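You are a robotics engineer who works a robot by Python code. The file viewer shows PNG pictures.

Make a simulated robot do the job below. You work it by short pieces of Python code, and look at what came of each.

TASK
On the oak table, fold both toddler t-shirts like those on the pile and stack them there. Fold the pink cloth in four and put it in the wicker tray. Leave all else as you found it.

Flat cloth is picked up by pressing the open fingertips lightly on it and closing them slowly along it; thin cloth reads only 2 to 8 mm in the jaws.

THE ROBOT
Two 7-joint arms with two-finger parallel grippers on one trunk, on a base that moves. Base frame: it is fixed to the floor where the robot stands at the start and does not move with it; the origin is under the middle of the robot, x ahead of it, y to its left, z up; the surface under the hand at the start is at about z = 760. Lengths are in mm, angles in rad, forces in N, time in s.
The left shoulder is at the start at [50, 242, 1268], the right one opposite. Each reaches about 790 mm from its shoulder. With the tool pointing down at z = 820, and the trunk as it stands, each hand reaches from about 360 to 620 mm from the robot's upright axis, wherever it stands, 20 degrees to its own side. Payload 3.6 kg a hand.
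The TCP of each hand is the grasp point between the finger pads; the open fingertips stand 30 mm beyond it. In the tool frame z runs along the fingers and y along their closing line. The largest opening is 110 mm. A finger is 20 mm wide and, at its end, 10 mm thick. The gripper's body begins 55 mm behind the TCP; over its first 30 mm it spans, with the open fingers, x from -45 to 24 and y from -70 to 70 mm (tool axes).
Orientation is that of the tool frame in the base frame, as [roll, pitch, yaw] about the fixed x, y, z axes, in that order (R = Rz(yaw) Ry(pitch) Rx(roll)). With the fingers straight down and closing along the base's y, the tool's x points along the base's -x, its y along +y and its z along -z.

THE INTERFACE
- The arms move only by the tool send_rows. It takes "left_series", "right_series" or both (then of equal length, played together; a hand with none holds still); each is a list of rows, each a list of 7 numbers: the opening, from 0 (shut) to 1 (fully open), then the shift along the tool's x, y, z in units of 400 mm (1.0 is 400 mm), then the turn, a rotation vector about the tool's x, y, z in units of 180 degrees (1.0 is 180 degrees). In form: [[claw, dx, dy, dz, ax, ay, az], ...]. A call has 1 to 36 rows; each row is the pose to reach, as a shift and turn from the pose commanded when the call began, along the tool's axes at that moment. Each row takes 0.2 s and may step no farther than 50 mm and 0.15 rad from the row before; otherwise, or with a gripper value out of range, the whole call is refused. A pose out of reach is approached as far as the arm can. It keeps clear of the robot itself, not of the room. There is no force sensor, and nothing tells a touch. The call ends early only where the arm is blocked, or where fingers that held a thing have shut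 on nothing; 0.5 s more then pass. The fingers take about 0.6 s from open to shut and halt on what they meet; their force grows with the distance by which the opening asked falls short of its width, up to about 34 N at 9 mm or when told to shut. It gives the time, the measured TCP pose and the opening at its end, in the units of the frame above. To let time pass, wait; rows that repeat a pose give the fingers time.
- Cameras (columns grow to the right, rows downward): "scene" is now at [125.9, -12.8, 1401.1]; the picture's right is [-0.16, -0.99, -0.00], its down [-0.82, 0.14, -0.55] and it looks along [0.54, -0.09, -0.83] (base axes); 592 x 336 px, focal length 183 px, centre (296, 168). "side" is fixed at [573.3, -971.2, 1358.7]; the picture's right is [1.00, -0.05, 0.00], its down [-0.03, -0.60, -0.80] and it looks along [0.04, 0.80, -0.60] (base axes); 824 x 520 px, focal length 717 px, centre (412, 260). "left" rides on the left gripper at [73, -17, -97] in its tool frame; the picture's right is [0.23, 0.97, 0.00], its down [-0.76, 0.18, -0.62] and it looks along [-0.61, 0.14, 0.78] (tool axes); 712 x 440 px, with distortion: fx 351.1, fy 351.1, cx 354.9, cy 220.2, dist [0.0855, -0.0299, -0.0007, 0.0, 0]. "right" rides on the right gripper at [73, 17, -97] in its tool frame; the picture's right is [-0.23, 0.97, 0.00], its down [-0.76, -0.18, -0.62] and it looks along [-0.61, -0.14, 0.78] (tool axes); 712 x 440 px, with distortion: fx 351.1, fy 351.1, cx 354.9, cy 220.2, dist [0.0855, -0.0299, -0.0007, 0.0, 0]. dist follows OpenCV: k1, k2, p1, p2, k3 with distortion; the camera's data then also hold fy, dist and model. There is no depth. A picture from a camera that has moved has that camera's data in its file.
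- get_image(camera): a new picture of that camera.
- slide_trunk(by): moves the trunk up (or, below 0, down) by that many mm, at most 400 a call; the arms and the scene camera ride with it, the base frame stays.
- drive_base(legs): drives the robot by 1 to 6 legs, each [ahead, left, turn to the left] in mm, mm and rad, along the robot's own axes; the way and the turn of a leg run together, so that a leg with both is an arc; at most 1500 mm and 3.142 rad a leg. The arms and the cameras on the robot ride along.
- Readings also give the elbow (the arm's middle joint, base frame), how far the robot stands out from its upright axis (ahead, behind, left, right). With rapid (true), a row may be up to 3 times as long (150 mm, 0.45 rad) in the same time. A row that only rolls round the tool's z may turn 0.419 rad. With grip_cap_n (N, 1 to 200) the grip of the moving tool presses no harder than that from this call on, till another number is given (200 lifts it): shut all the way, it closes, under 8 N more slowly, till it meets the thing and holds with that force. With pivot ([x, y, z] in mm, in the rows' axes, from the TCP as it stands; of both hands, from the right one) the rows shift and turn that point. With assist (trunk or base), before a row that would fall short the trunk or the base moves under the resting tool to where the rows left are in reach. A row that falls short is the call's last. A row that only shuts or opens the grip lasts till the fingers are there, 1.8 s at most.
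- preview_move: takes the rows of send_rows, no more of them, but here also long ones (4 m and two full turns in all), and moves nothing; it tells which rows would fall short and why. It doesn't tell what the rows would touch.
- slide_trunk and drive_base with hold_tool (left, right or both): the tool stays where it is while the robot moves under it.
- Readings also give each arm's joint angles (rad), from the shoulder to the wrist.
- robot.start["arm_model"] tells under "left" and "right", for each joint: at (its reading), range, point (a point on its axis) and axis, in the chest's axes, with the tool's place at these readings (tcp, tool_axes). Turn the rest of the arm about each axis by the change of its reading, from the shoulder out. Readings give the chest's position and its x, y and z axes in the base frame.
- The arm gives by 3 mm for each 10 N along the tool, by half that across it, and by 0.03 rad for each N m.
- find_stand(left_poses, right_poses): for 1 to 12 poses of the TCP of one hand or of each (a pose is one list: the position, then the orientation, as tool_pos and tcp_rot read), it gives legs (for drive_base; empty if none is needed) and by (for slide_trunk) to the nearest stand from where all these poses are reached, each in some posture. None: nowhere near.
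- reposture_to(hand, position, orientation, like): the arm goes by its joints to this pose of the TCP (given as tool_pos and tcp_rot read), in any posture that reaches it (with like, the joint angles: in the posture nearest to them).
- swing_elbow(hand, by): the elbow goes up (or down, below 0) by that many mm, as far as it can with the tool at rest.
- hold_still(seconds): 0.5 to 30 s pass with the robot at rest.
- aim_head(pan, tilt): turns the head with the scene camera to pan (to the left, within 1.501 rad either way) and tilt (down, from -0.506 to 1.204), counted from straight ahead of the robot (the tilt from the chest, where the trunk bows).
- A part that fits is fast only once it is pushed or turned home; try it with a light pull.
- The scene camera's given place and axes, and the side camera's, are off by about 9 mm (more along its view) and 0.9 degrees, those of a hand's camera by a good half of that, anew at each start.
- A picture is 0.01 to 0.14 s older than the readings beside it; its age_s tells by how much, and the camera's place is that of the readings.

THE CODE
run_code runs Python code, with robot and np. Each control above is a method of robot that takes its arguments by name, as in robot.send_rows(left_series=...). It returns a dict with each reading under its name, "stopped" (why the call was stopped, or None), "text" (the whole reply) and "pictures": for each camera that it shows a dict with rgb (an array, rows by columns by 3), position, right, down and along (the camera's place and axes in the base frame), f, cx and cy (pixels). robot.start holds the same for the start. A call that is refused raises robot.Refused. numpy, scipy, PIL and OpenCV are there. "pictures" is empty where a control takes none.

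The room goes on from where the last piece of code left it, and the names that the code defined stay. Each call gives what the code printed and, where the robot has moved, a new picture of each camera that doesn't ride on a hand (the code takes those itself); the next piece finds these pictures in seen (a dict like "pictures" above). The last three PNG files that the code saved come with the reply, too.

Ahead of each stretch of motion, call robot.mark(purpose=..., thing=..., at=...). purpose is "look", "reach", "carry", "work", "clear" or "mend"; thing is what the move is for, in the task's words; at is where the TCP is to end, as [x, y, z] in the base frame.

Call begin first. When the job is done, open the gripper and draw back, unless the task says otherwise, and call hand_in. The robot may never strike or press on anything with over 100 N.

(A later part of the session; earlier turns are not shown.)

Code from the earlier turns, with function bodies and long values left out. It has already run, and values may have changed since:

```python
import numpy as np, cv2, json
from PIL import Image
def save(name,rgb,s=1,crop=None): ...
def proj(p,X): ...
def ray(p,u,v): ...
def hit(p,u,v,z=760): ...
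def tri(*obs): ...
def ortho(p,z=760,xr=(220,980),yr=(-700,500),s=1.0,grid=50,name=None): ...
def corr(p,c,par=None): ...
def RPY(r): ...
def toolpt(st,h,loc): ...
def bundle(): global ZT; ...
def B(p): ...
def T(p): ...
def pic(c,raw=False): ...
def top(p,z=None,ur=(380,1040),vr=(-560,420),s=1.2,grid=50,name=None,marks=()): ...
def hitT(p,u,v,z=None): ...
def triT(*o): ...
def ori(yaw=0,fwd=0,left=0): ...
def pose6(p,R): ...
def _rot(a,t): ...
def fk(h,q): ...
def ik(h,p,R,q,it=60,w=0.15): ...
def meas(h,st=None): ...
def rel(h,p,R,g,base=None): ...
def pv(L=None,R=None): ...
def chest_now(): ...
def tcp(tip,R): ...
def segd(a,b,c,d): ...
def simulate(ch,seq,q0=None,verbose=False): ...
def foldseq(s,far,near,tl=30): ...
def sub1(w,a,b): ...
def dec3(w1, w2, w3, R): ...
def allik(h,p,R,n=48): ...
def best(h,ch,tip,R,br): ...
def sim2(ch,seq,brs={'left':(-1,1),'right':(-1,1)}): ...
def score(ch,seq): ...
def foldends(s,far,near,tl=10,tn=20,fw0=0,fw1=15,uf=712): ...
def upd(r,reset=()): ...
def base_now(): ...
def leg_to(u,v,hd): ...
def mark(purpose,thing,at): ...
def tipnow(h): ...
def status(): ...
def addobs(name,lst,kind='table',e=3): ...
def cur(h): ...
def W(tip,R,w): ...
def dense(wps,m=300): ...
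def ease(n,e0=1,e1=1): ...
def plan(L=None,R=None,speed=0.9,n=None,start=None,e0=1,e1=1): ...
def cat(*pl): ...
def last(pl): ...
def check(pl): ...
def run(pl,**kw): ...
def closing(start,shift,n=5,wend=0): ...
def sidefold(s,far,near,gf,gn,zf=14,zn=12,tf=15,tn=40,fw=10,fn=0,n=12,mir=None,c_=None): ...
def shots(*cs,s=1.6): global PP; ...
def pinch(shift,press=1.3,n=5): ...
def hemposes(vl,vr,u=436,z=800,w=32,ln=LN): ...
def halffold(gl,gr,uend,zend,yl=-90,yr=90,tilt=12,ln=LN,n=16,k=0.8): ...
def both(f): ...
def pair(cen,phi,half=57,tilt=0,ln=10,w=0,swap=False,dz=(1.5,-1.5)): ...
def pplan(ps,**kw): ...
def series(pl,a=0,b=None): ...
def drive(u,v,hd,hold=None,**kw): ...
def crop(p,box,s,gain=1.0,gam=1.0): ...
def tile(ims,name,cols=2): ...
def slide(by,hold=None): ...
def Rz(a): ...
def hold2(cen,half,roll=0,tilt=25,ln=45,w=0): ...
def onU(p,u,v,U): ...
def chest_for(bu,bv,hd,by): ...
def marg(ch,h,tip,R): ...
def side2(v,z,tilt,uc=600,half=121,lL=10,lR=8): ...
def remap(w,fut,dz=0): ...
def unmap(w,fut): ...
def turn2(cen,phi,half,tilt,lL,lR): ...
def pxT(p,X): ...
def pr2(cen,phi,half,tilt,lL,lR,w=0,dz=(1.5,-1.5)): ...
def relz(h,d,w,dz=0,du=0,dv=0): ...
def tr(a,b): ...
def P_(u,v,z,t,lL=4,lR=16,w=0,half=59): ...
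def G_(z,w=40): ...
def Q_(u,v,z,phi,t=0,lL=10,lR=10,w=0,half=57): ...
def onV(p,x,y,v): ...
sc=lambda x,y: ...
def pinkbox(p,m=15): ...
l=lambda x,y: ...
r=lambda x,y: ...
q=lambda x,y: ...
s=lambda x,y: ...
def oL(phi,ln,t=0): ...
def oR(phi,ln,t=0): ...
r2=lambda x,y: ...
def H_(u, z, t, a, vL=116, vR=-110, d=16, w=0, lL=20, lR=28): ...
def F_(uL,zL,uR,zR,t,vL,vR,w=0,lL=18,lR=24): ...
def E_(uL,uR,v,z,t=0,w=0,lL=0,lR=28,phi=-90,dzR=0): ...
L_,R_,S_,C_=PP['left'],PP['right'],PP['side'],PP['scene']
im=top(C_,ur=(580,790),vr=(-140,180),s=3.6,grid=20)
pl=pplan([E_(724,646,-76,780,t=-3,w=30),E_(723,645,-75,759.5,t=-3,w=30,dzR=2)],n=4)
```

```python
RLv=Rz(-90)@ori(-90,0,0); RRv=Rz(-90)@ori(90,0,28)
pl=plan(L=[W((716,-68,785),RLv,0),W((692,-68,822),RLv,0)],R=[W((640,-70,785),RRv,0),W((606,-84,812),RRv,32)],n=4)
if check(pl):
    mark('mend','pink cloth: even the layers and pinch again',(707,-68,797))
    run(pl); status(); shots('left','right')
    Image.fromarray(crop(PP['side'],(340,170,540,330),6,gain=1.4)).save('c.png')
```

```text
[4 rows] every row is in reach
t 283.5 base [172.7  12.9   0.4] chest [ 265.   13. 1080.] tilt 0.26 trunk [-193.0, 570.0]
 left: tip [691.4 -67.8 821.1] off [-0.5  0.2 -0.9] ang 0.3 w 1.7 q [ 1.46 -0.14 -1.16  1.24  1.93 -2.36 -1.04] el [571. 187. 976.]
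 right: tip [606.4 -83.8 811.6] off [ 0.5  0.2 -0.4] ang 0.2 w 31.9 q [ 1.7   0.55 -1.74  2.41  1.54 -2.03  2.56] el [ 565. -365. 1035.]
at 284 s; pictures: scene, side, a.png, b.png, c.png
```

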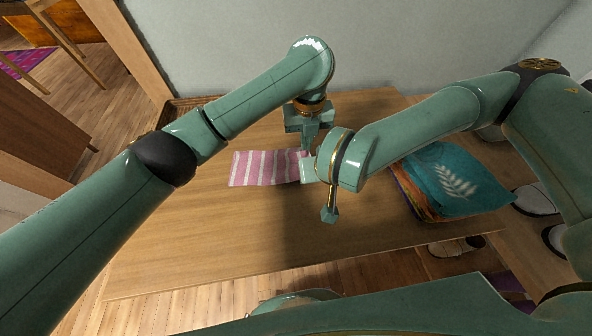

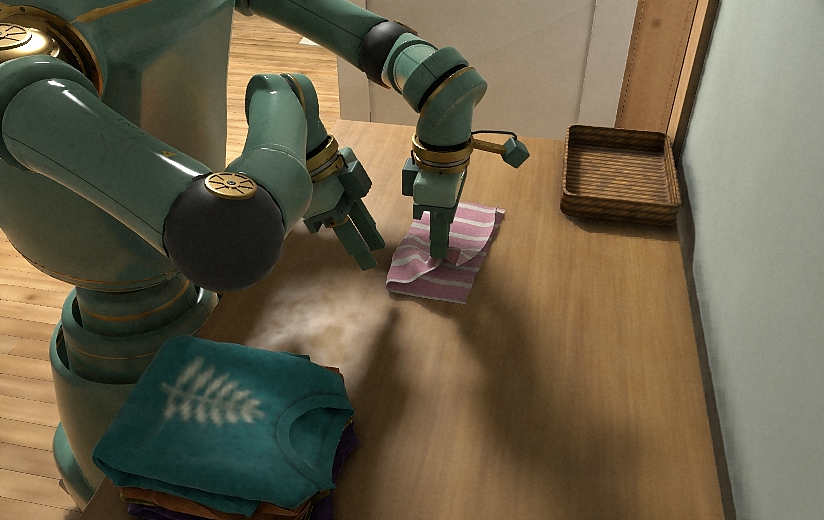

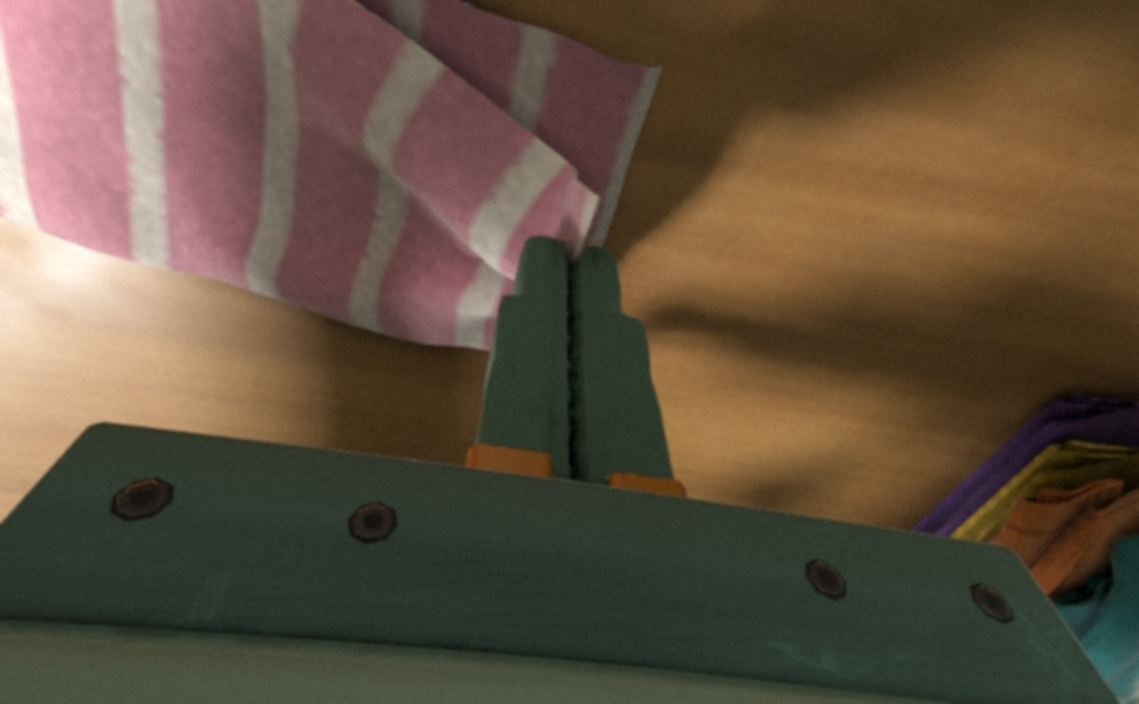

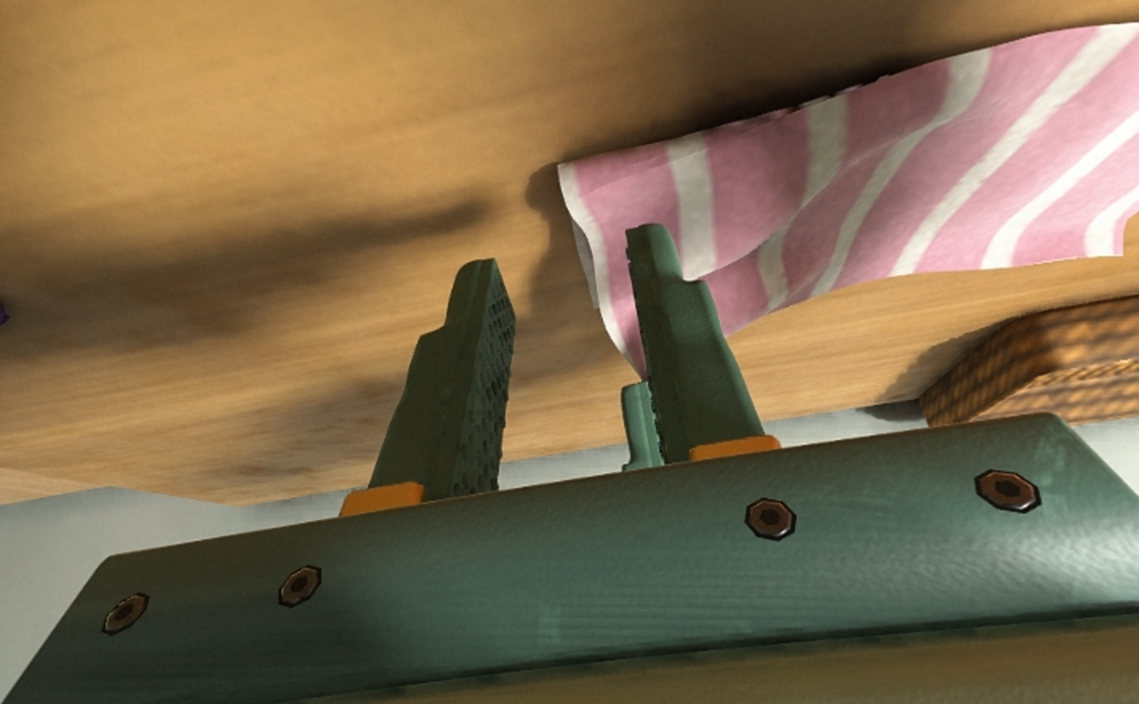

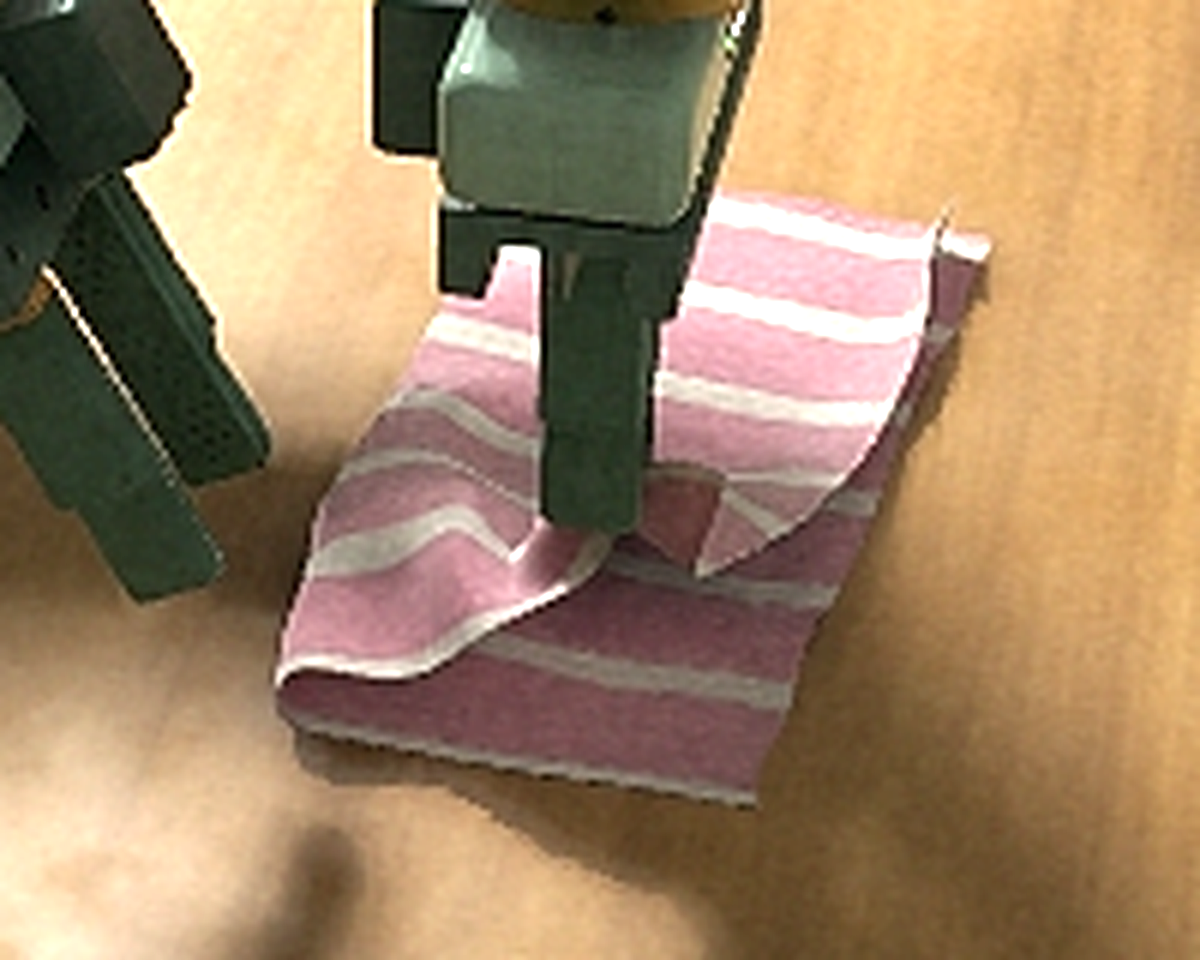

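```python
L_,R_,S_,C_=PP['left'],PP['right'],PP['side'],PP['scene']
top(L_,ur=(600,790),vr=(-130,100),s=4.4,grid=10,name='a.png',z=759)
top(S_,ur=(580,790),vr=(-140,180),s=3.6,grid=20,name='b.png',z=759)
print('bottom corner',hitT(L_,661/1.6,68/1.6,759),hitT(S_,340+757/6,170+805/6,759),'top corner',triT((L_,598/1.6,196/1.6),(S_,340+697/6,170+577/6)))
print('fold',triT((R_,558/1.6,165/1.6),(S_,340+277/6,170+690/6)))
```

```text
bottom corner [731.77766671 -87.72200014 759.        ] [729.75072298 -91.74704477 759.        ] top corner (array([710. , -72.8, 804.8]), array([2.4, 2.4]))
fold (array([621.3, -84.4, 765.5]), array([1.7, 1.7]))
at 284 s; pictures: a.png, b.png
```

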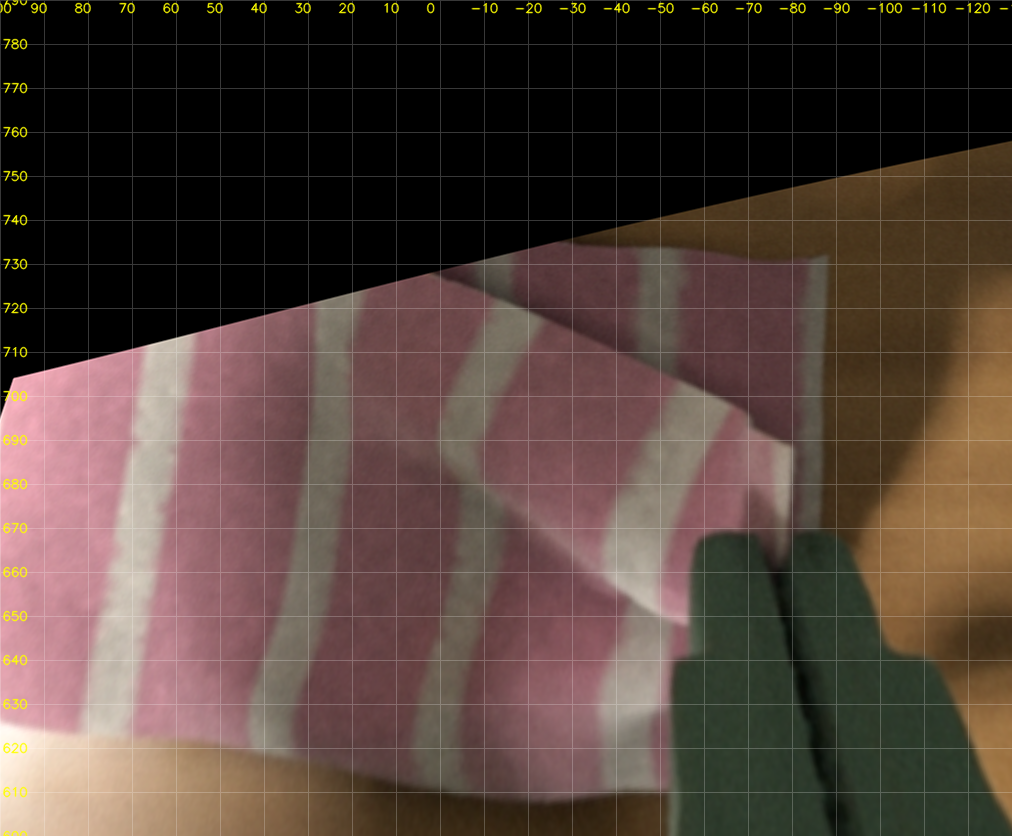

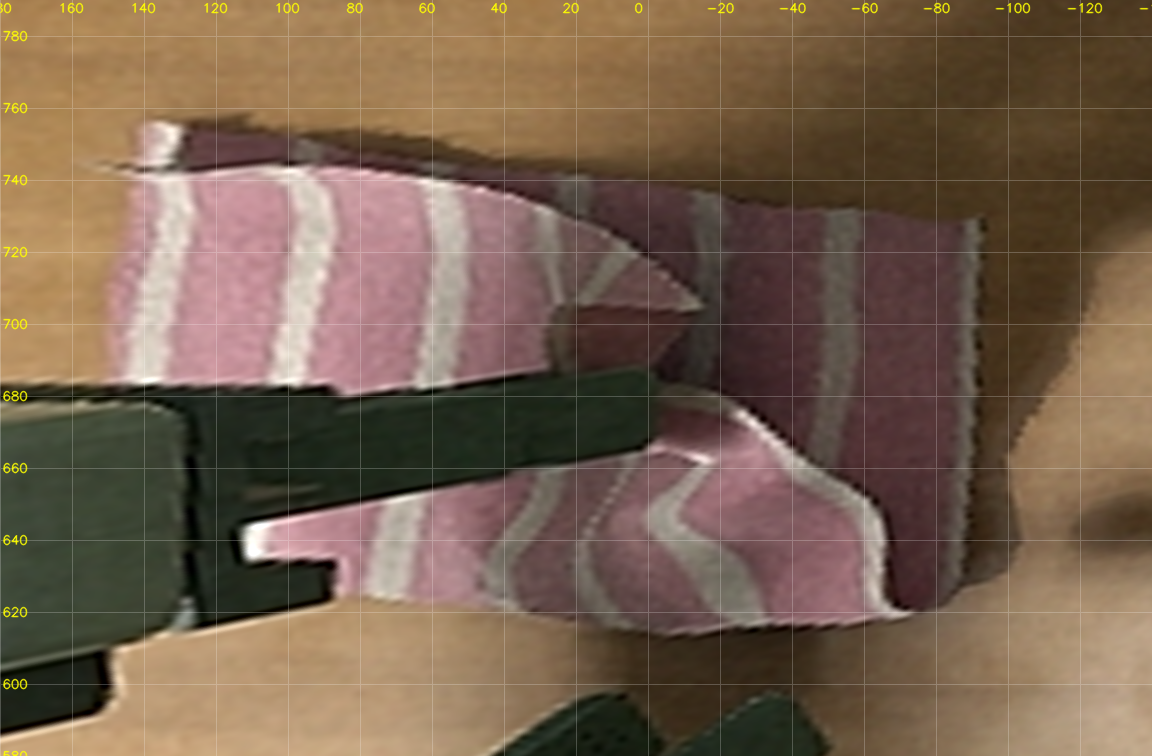

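```python
p1=plan(L=[W((703,-76,797),RLv,0),W((705,-80,768),RLv,0)],n=3)
p2=plan(L=[W((705,-84,770),RLv,18),W((709,-80,786),RLv,28),W((716,-66,790),RLv,32)],R=[W((634,-68,792),RRv,32)],start={'left':last(p1)['left']},n=4)
pl=cat(p1,p2)
if check(pl):
    run(pl); status(); shots('left','right')
    Image.fromarray(crop(PP['side'],(340,170,540,330),6,gain=1.4)).save('c.png')
```

```text
[7 rows] every row is in reach
t 285.4 base [172.7  12.9   0.4] chest [ 265.   13. 1080.] tilt 0.26 trunk [-193.0, 570.0]
 left: tip [715.7 -67.1 788.9] off [-0.1 -1.  -1.1] ang 0.4 w 30.8 q [ 1.41 -0.18 -1.12  1.08  1.76 -2.26 -1.25] el [563. 175. 963.]
 right: tip [634.2 -67.6 791. ] off [ 0.3  0.5 -1. ] ang 0.3 w 31.9 q [ 1.64  0.5  -1.72  2.27  1.46 -1.96  2.44] el [ 567. -353. 1017.]
at 285 s; pictures: scene, side, a.png, b.png, c.png
```

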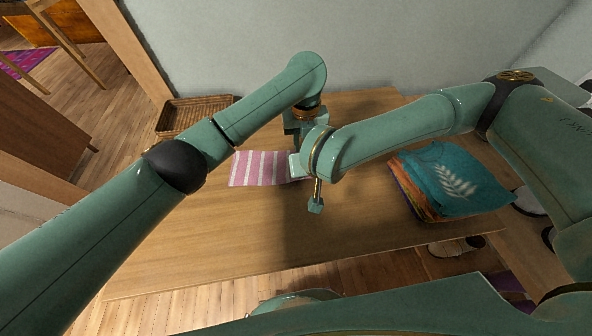

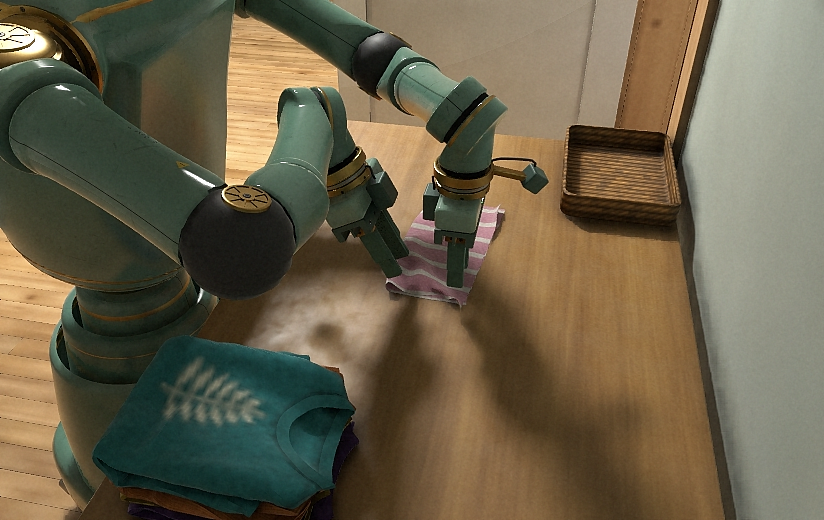

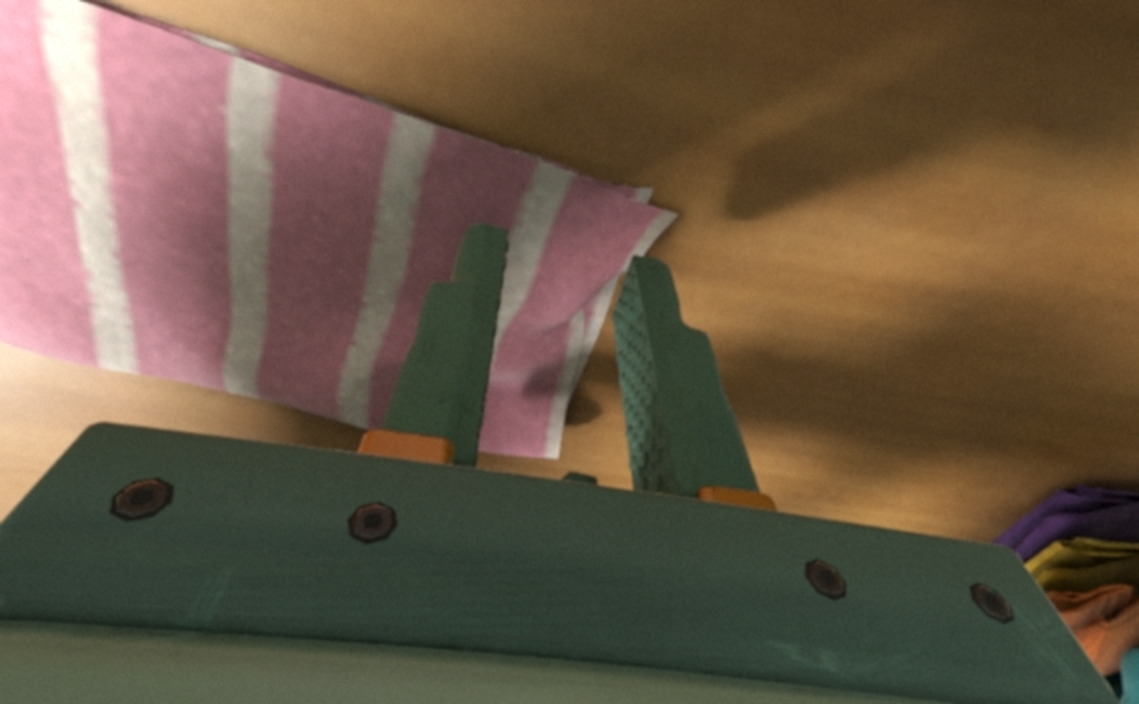

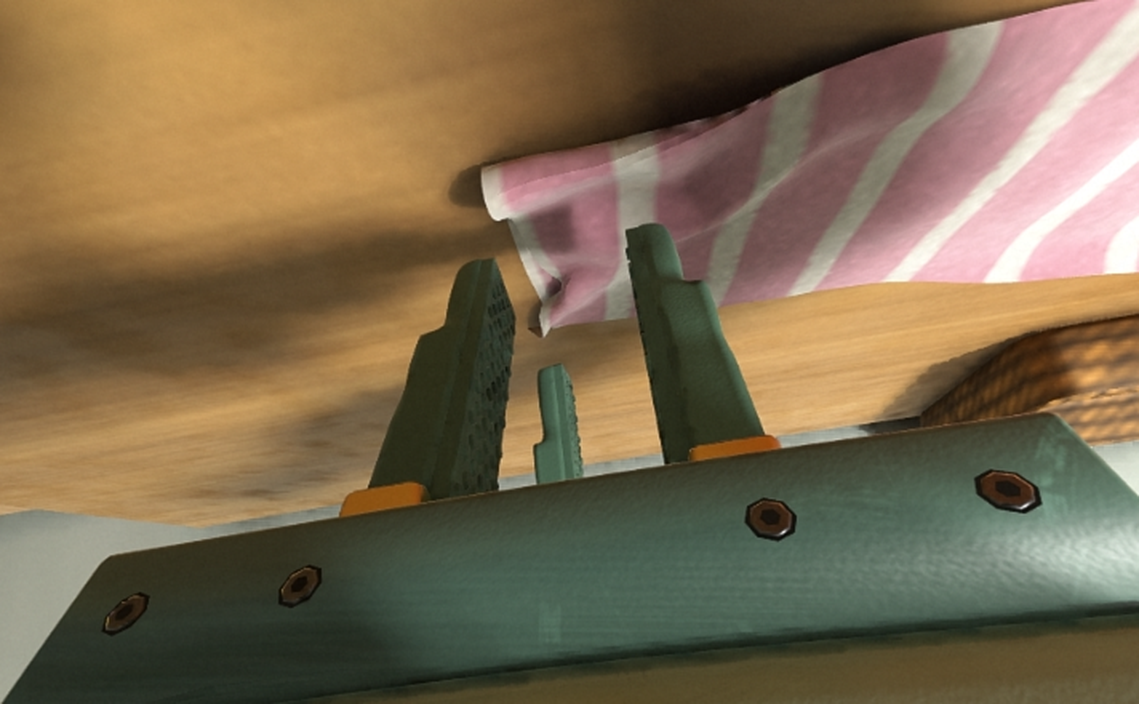

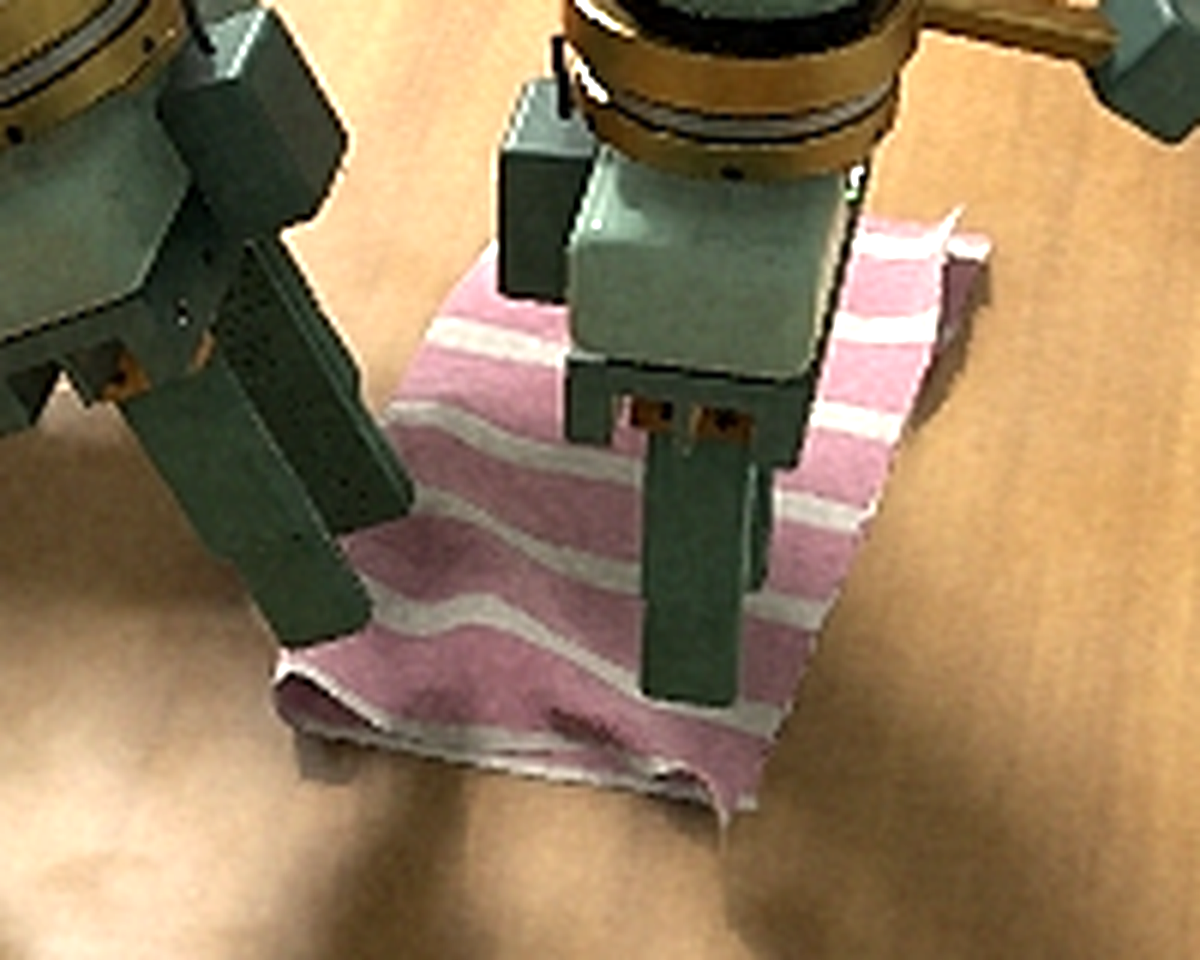

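```python
def E2(uL,vL,uR,vR,z,t=0,w=0,phi=-92,dzR=0,lL=0,lR=28):
    Z_=Rz(phi); return {'left':W((uL,vL,z),Z_@ori(-90,t,-lL),w),'right':W((uR,vR,z+dzR),Z_@ori(90,t,lR),w)}
pl=pplan([E2(718,-62,639,-59,775,w=36),E2(718,-62,639,-59,758.3,w=36,dzR=2)],n=3)
if check(pl):
    run(pl); status()
    pinch({'left':(0,0,0),'right':(0,0,0)},press=2.4,n=7); status(); shots('left','right')
    Image.fromarray(crop(PP['side'],(370,240,510,320),8,gain=1.4)).save('c.png')
```

```text
[3 rows] every row is in reach
t 286.6 base [172.8  13.    0.4] chest [ 264.   13. 1080.] tilt 0.258 trunk [-193.0, 570.0]
 left: tip [718.  -62.4 762. ] off [-0.1 -0.5  3.7] ang 0.1 w 34.8 q [ 1.36 -0.18 -1.12  1.06  1.66 -2.18 -1.36] el [557. 176. 948.]
 right: tip [639.5 -58.6 763.7] off [0.3 0.6 3.3] ang 0.6 w 35.0 q [ 1.58  0.46 -1.76  2.19  1.37 -1.95  2.46] el [ 568. -339.  997.]
{'left': 2.3, 'right': 3.6}
t 293.7 base [172.7  12.9   0.4] chest [ 264.   13. 1080.] tilt 0.259 trunk [-193.0, 570.0]
 left: tip [717.2 -63.5 762.2] off [-0.6 -1.4  2.6] ang 0.4 w 2.3 q [ 1.36 -0.18 -1.12  1.05  1.66 -2.18 -1.36] el [557. 174. 949.]
 right: tip [639.1 -58.2 763.6] off [0.  0.7 2.3] ang 0.4 w 3.6 q [ 1.58  0.47 -1.75  2.19  1.36 -1.94  2.46] el [ 567. -341.  996.]
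at 294 s; pictures: scene, side, a.png, b.png, c.png
```

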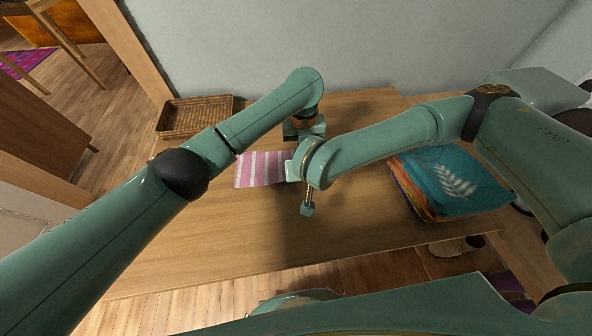

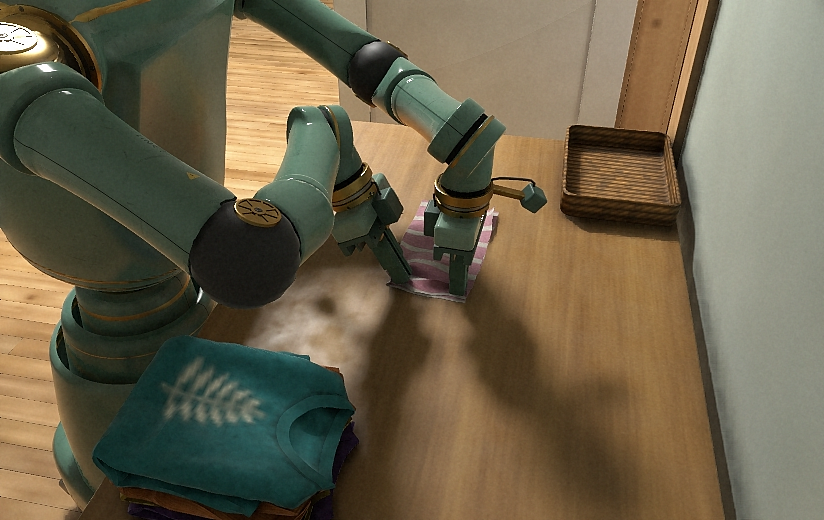

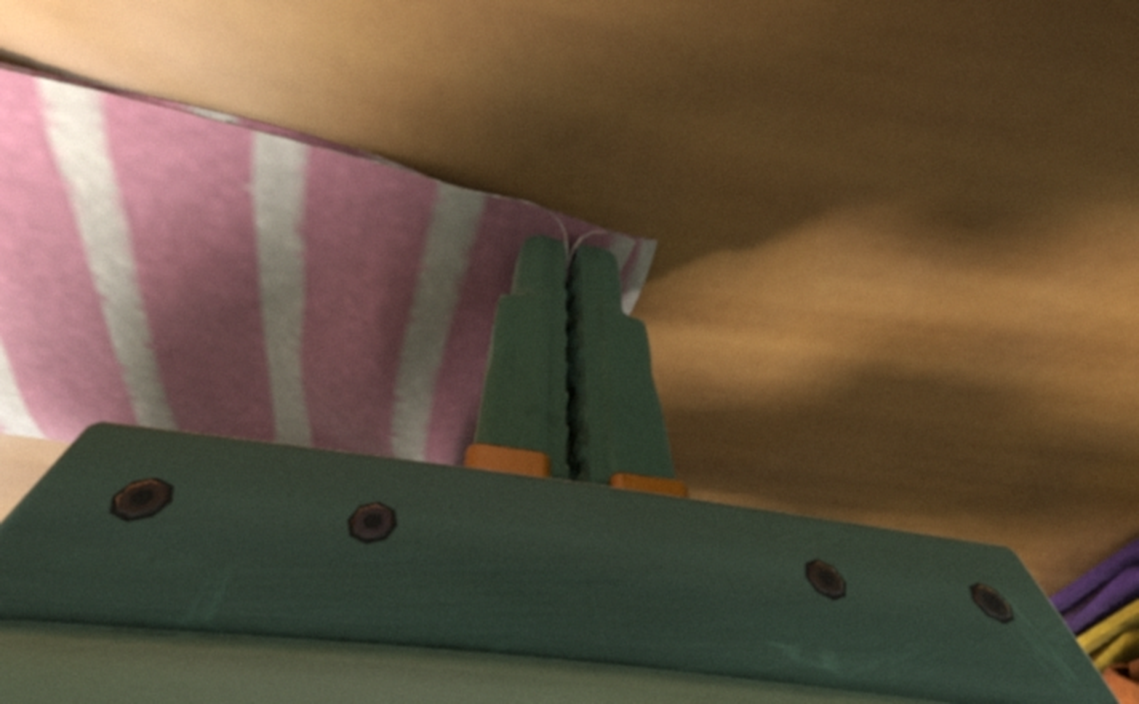

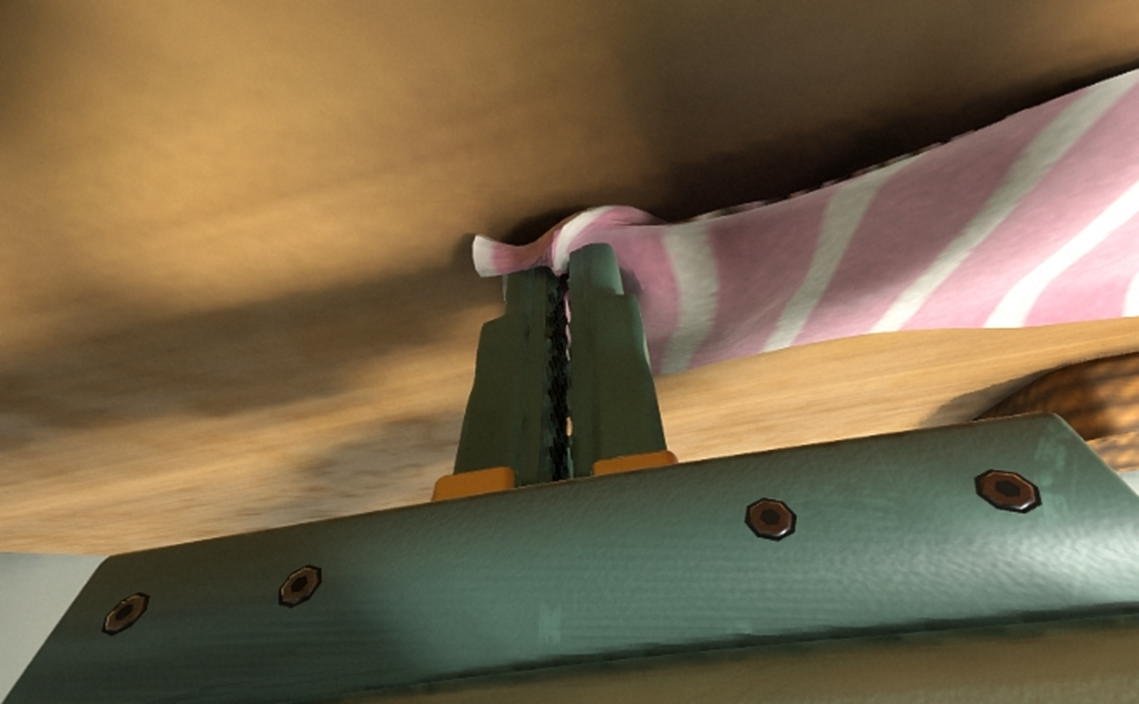

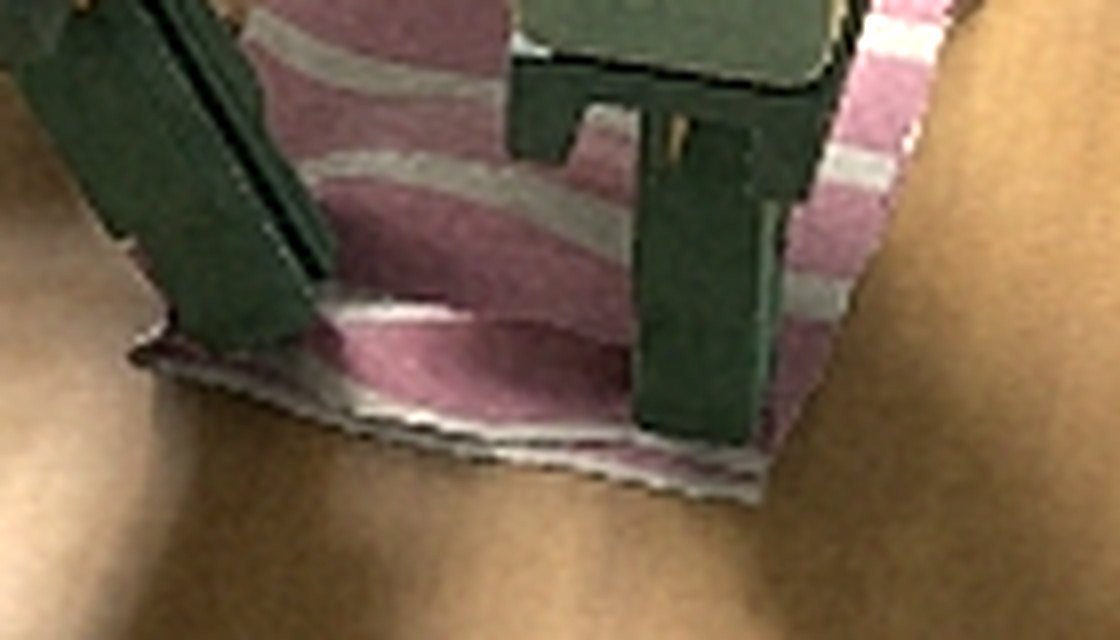

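```python
L_,R_,S_,C_=PP['left'],PP['right'],PP['side'],PP['scene']
Image.fromarray(crop(L_,(290,100,440,230),7,gain=1.9)).save('a.png')
im=top(C_,ur=(580,790),vr=(-140,180),s=3.2,grid=20,z=760); im2=top(S_,ur=(580,790),vr=(-140,180),s=3.2,grid=20,z=760)
tile([im,np.clip(im2*1.3,0,255).astype(np.uint8)],'b.png',cols=1)
top(L_,ur=(600,790),vr=(-130,100),s=4.4,grid=10,name='c.png',z=759)
print(hitT(L_,657/1.6,240/1.6,759),hitT(L_,635/1.6,240/1.6,760),hitT(L_,628/1.6,312/1.6,759))
```

```text
[729.51327298 -85.01992954 759.        ] [728.98956404 -79.23199308 760.        ] [706.36530378 -83.38274918 759.        ]
at 294 s; pictures: a.png, b.png, c.png
```

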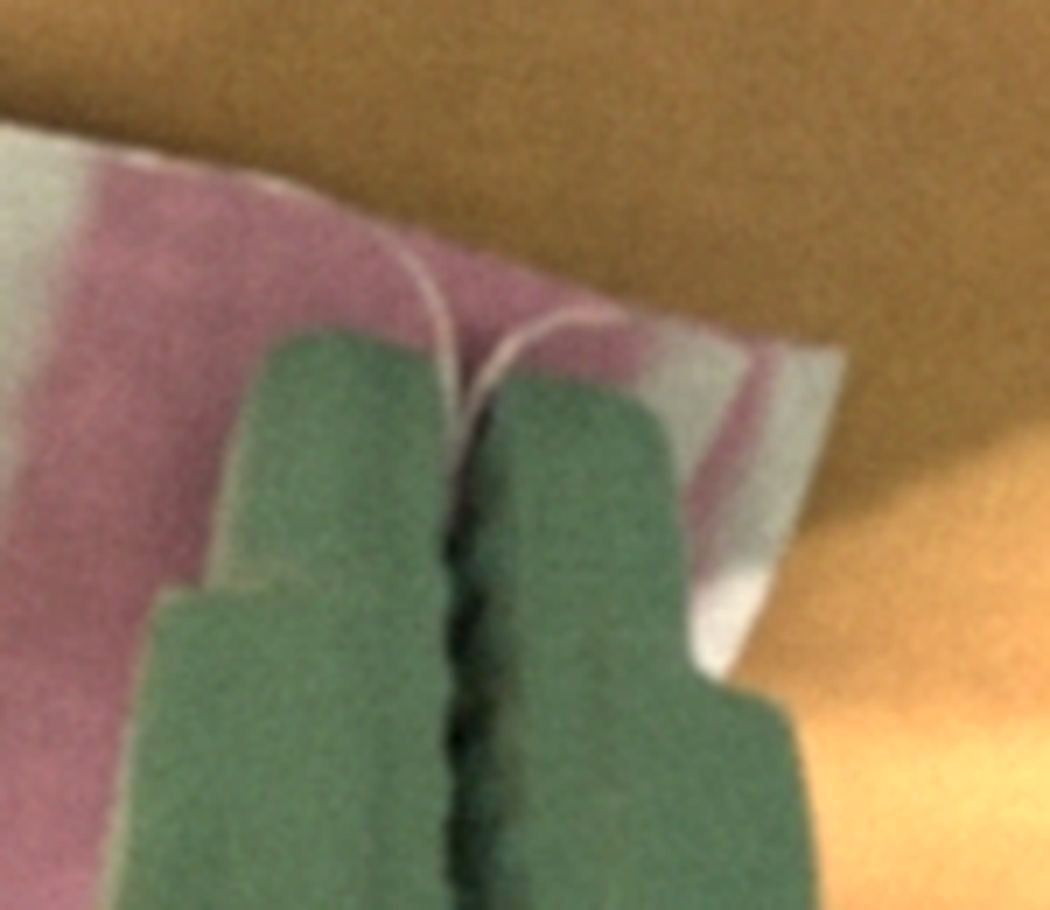

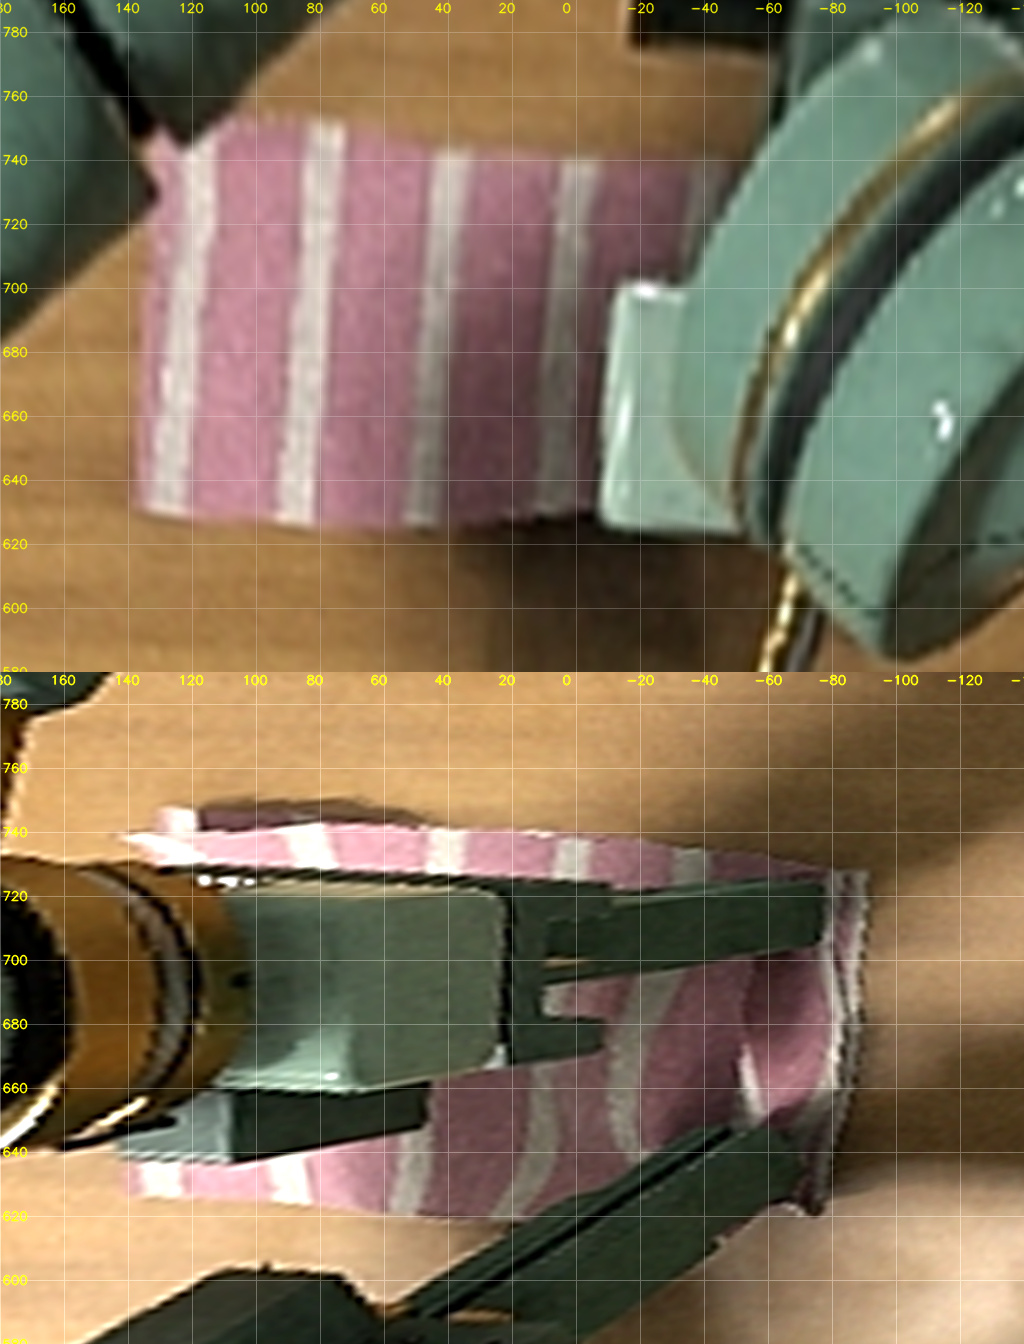

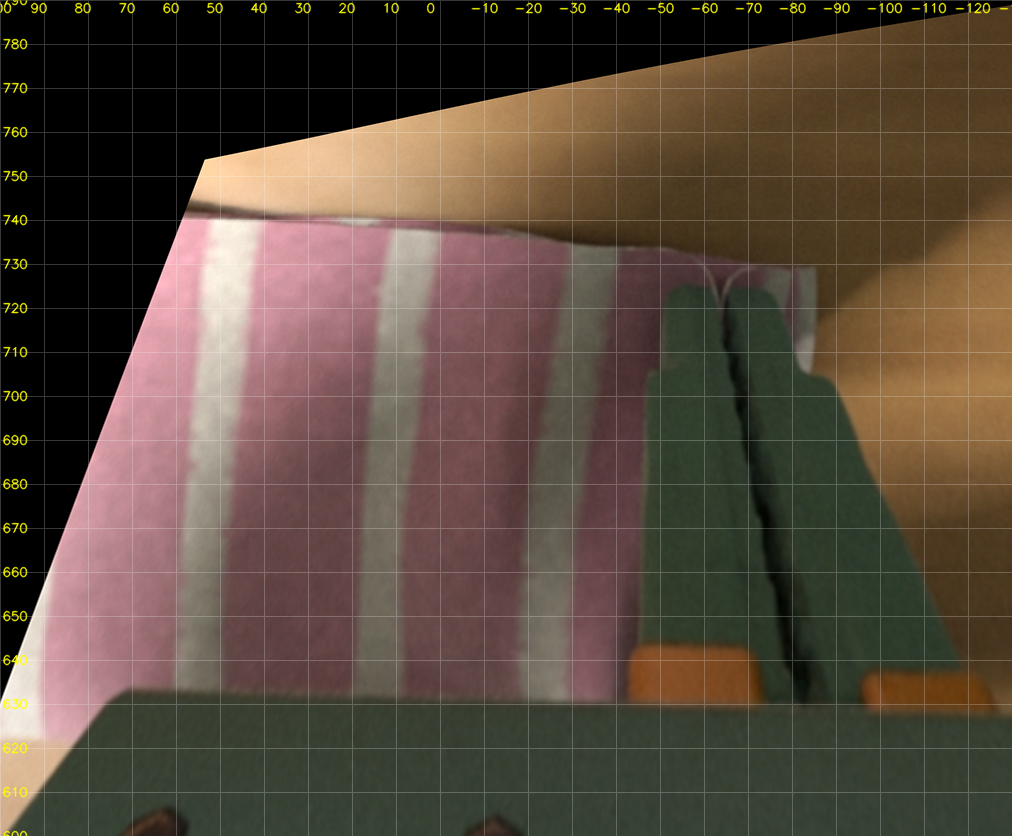

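```python
def oF(t,phi=-92): return Rz(phi)@ori(-90,t,0)
rows=[((718,-60,768),1,0),((719,-44,769),2,0),((719,-31,765),3,0),((719,-31,760),3,0),((719,-38,760.3),3,15),((718.5,-46,760.7),3,31),((718.3,-53,761),3,45)]
pl={'left':[W(p,oF(t),w) for p,t,w in rows]}
if check(pl):
    run(pl); status(); shots('left')
    Image.fromarray(crop(PP['side'],(370,240,510,320),8,gain=1.4)).save('b.png')
    top(PP['left'],ur=(660,780),vr=(-110,30),s=7,grid=10,name='c.png',z=759)
```

```text
[7 rows] every row is in reach
t 295.5 base [172.7  12.9   0.4] chest [ 264.   13. 1080.] tilt 0.259 trunk [-193.0, 570.0]
 left: tip [718.1 -52.6 763.2] off [-0.2  0.2  2.2] ang 0.5 w 45.2 q [ 1.32 -0.13 -1.08  1.14  1.66 -2.19 -1.35] el [556. 192. 937.]
 right: tip [639.1 -58.1 763.6] off [0.1 0.8 2.3] ang 0.3 w 3.6 q [ 1.58  0.47 -1.75  2.2   1.37 -1.94  2.46] el [ 567. -341.  996.]
at 296 s; pictures: scene, side, a.png, b.png, c.png
```

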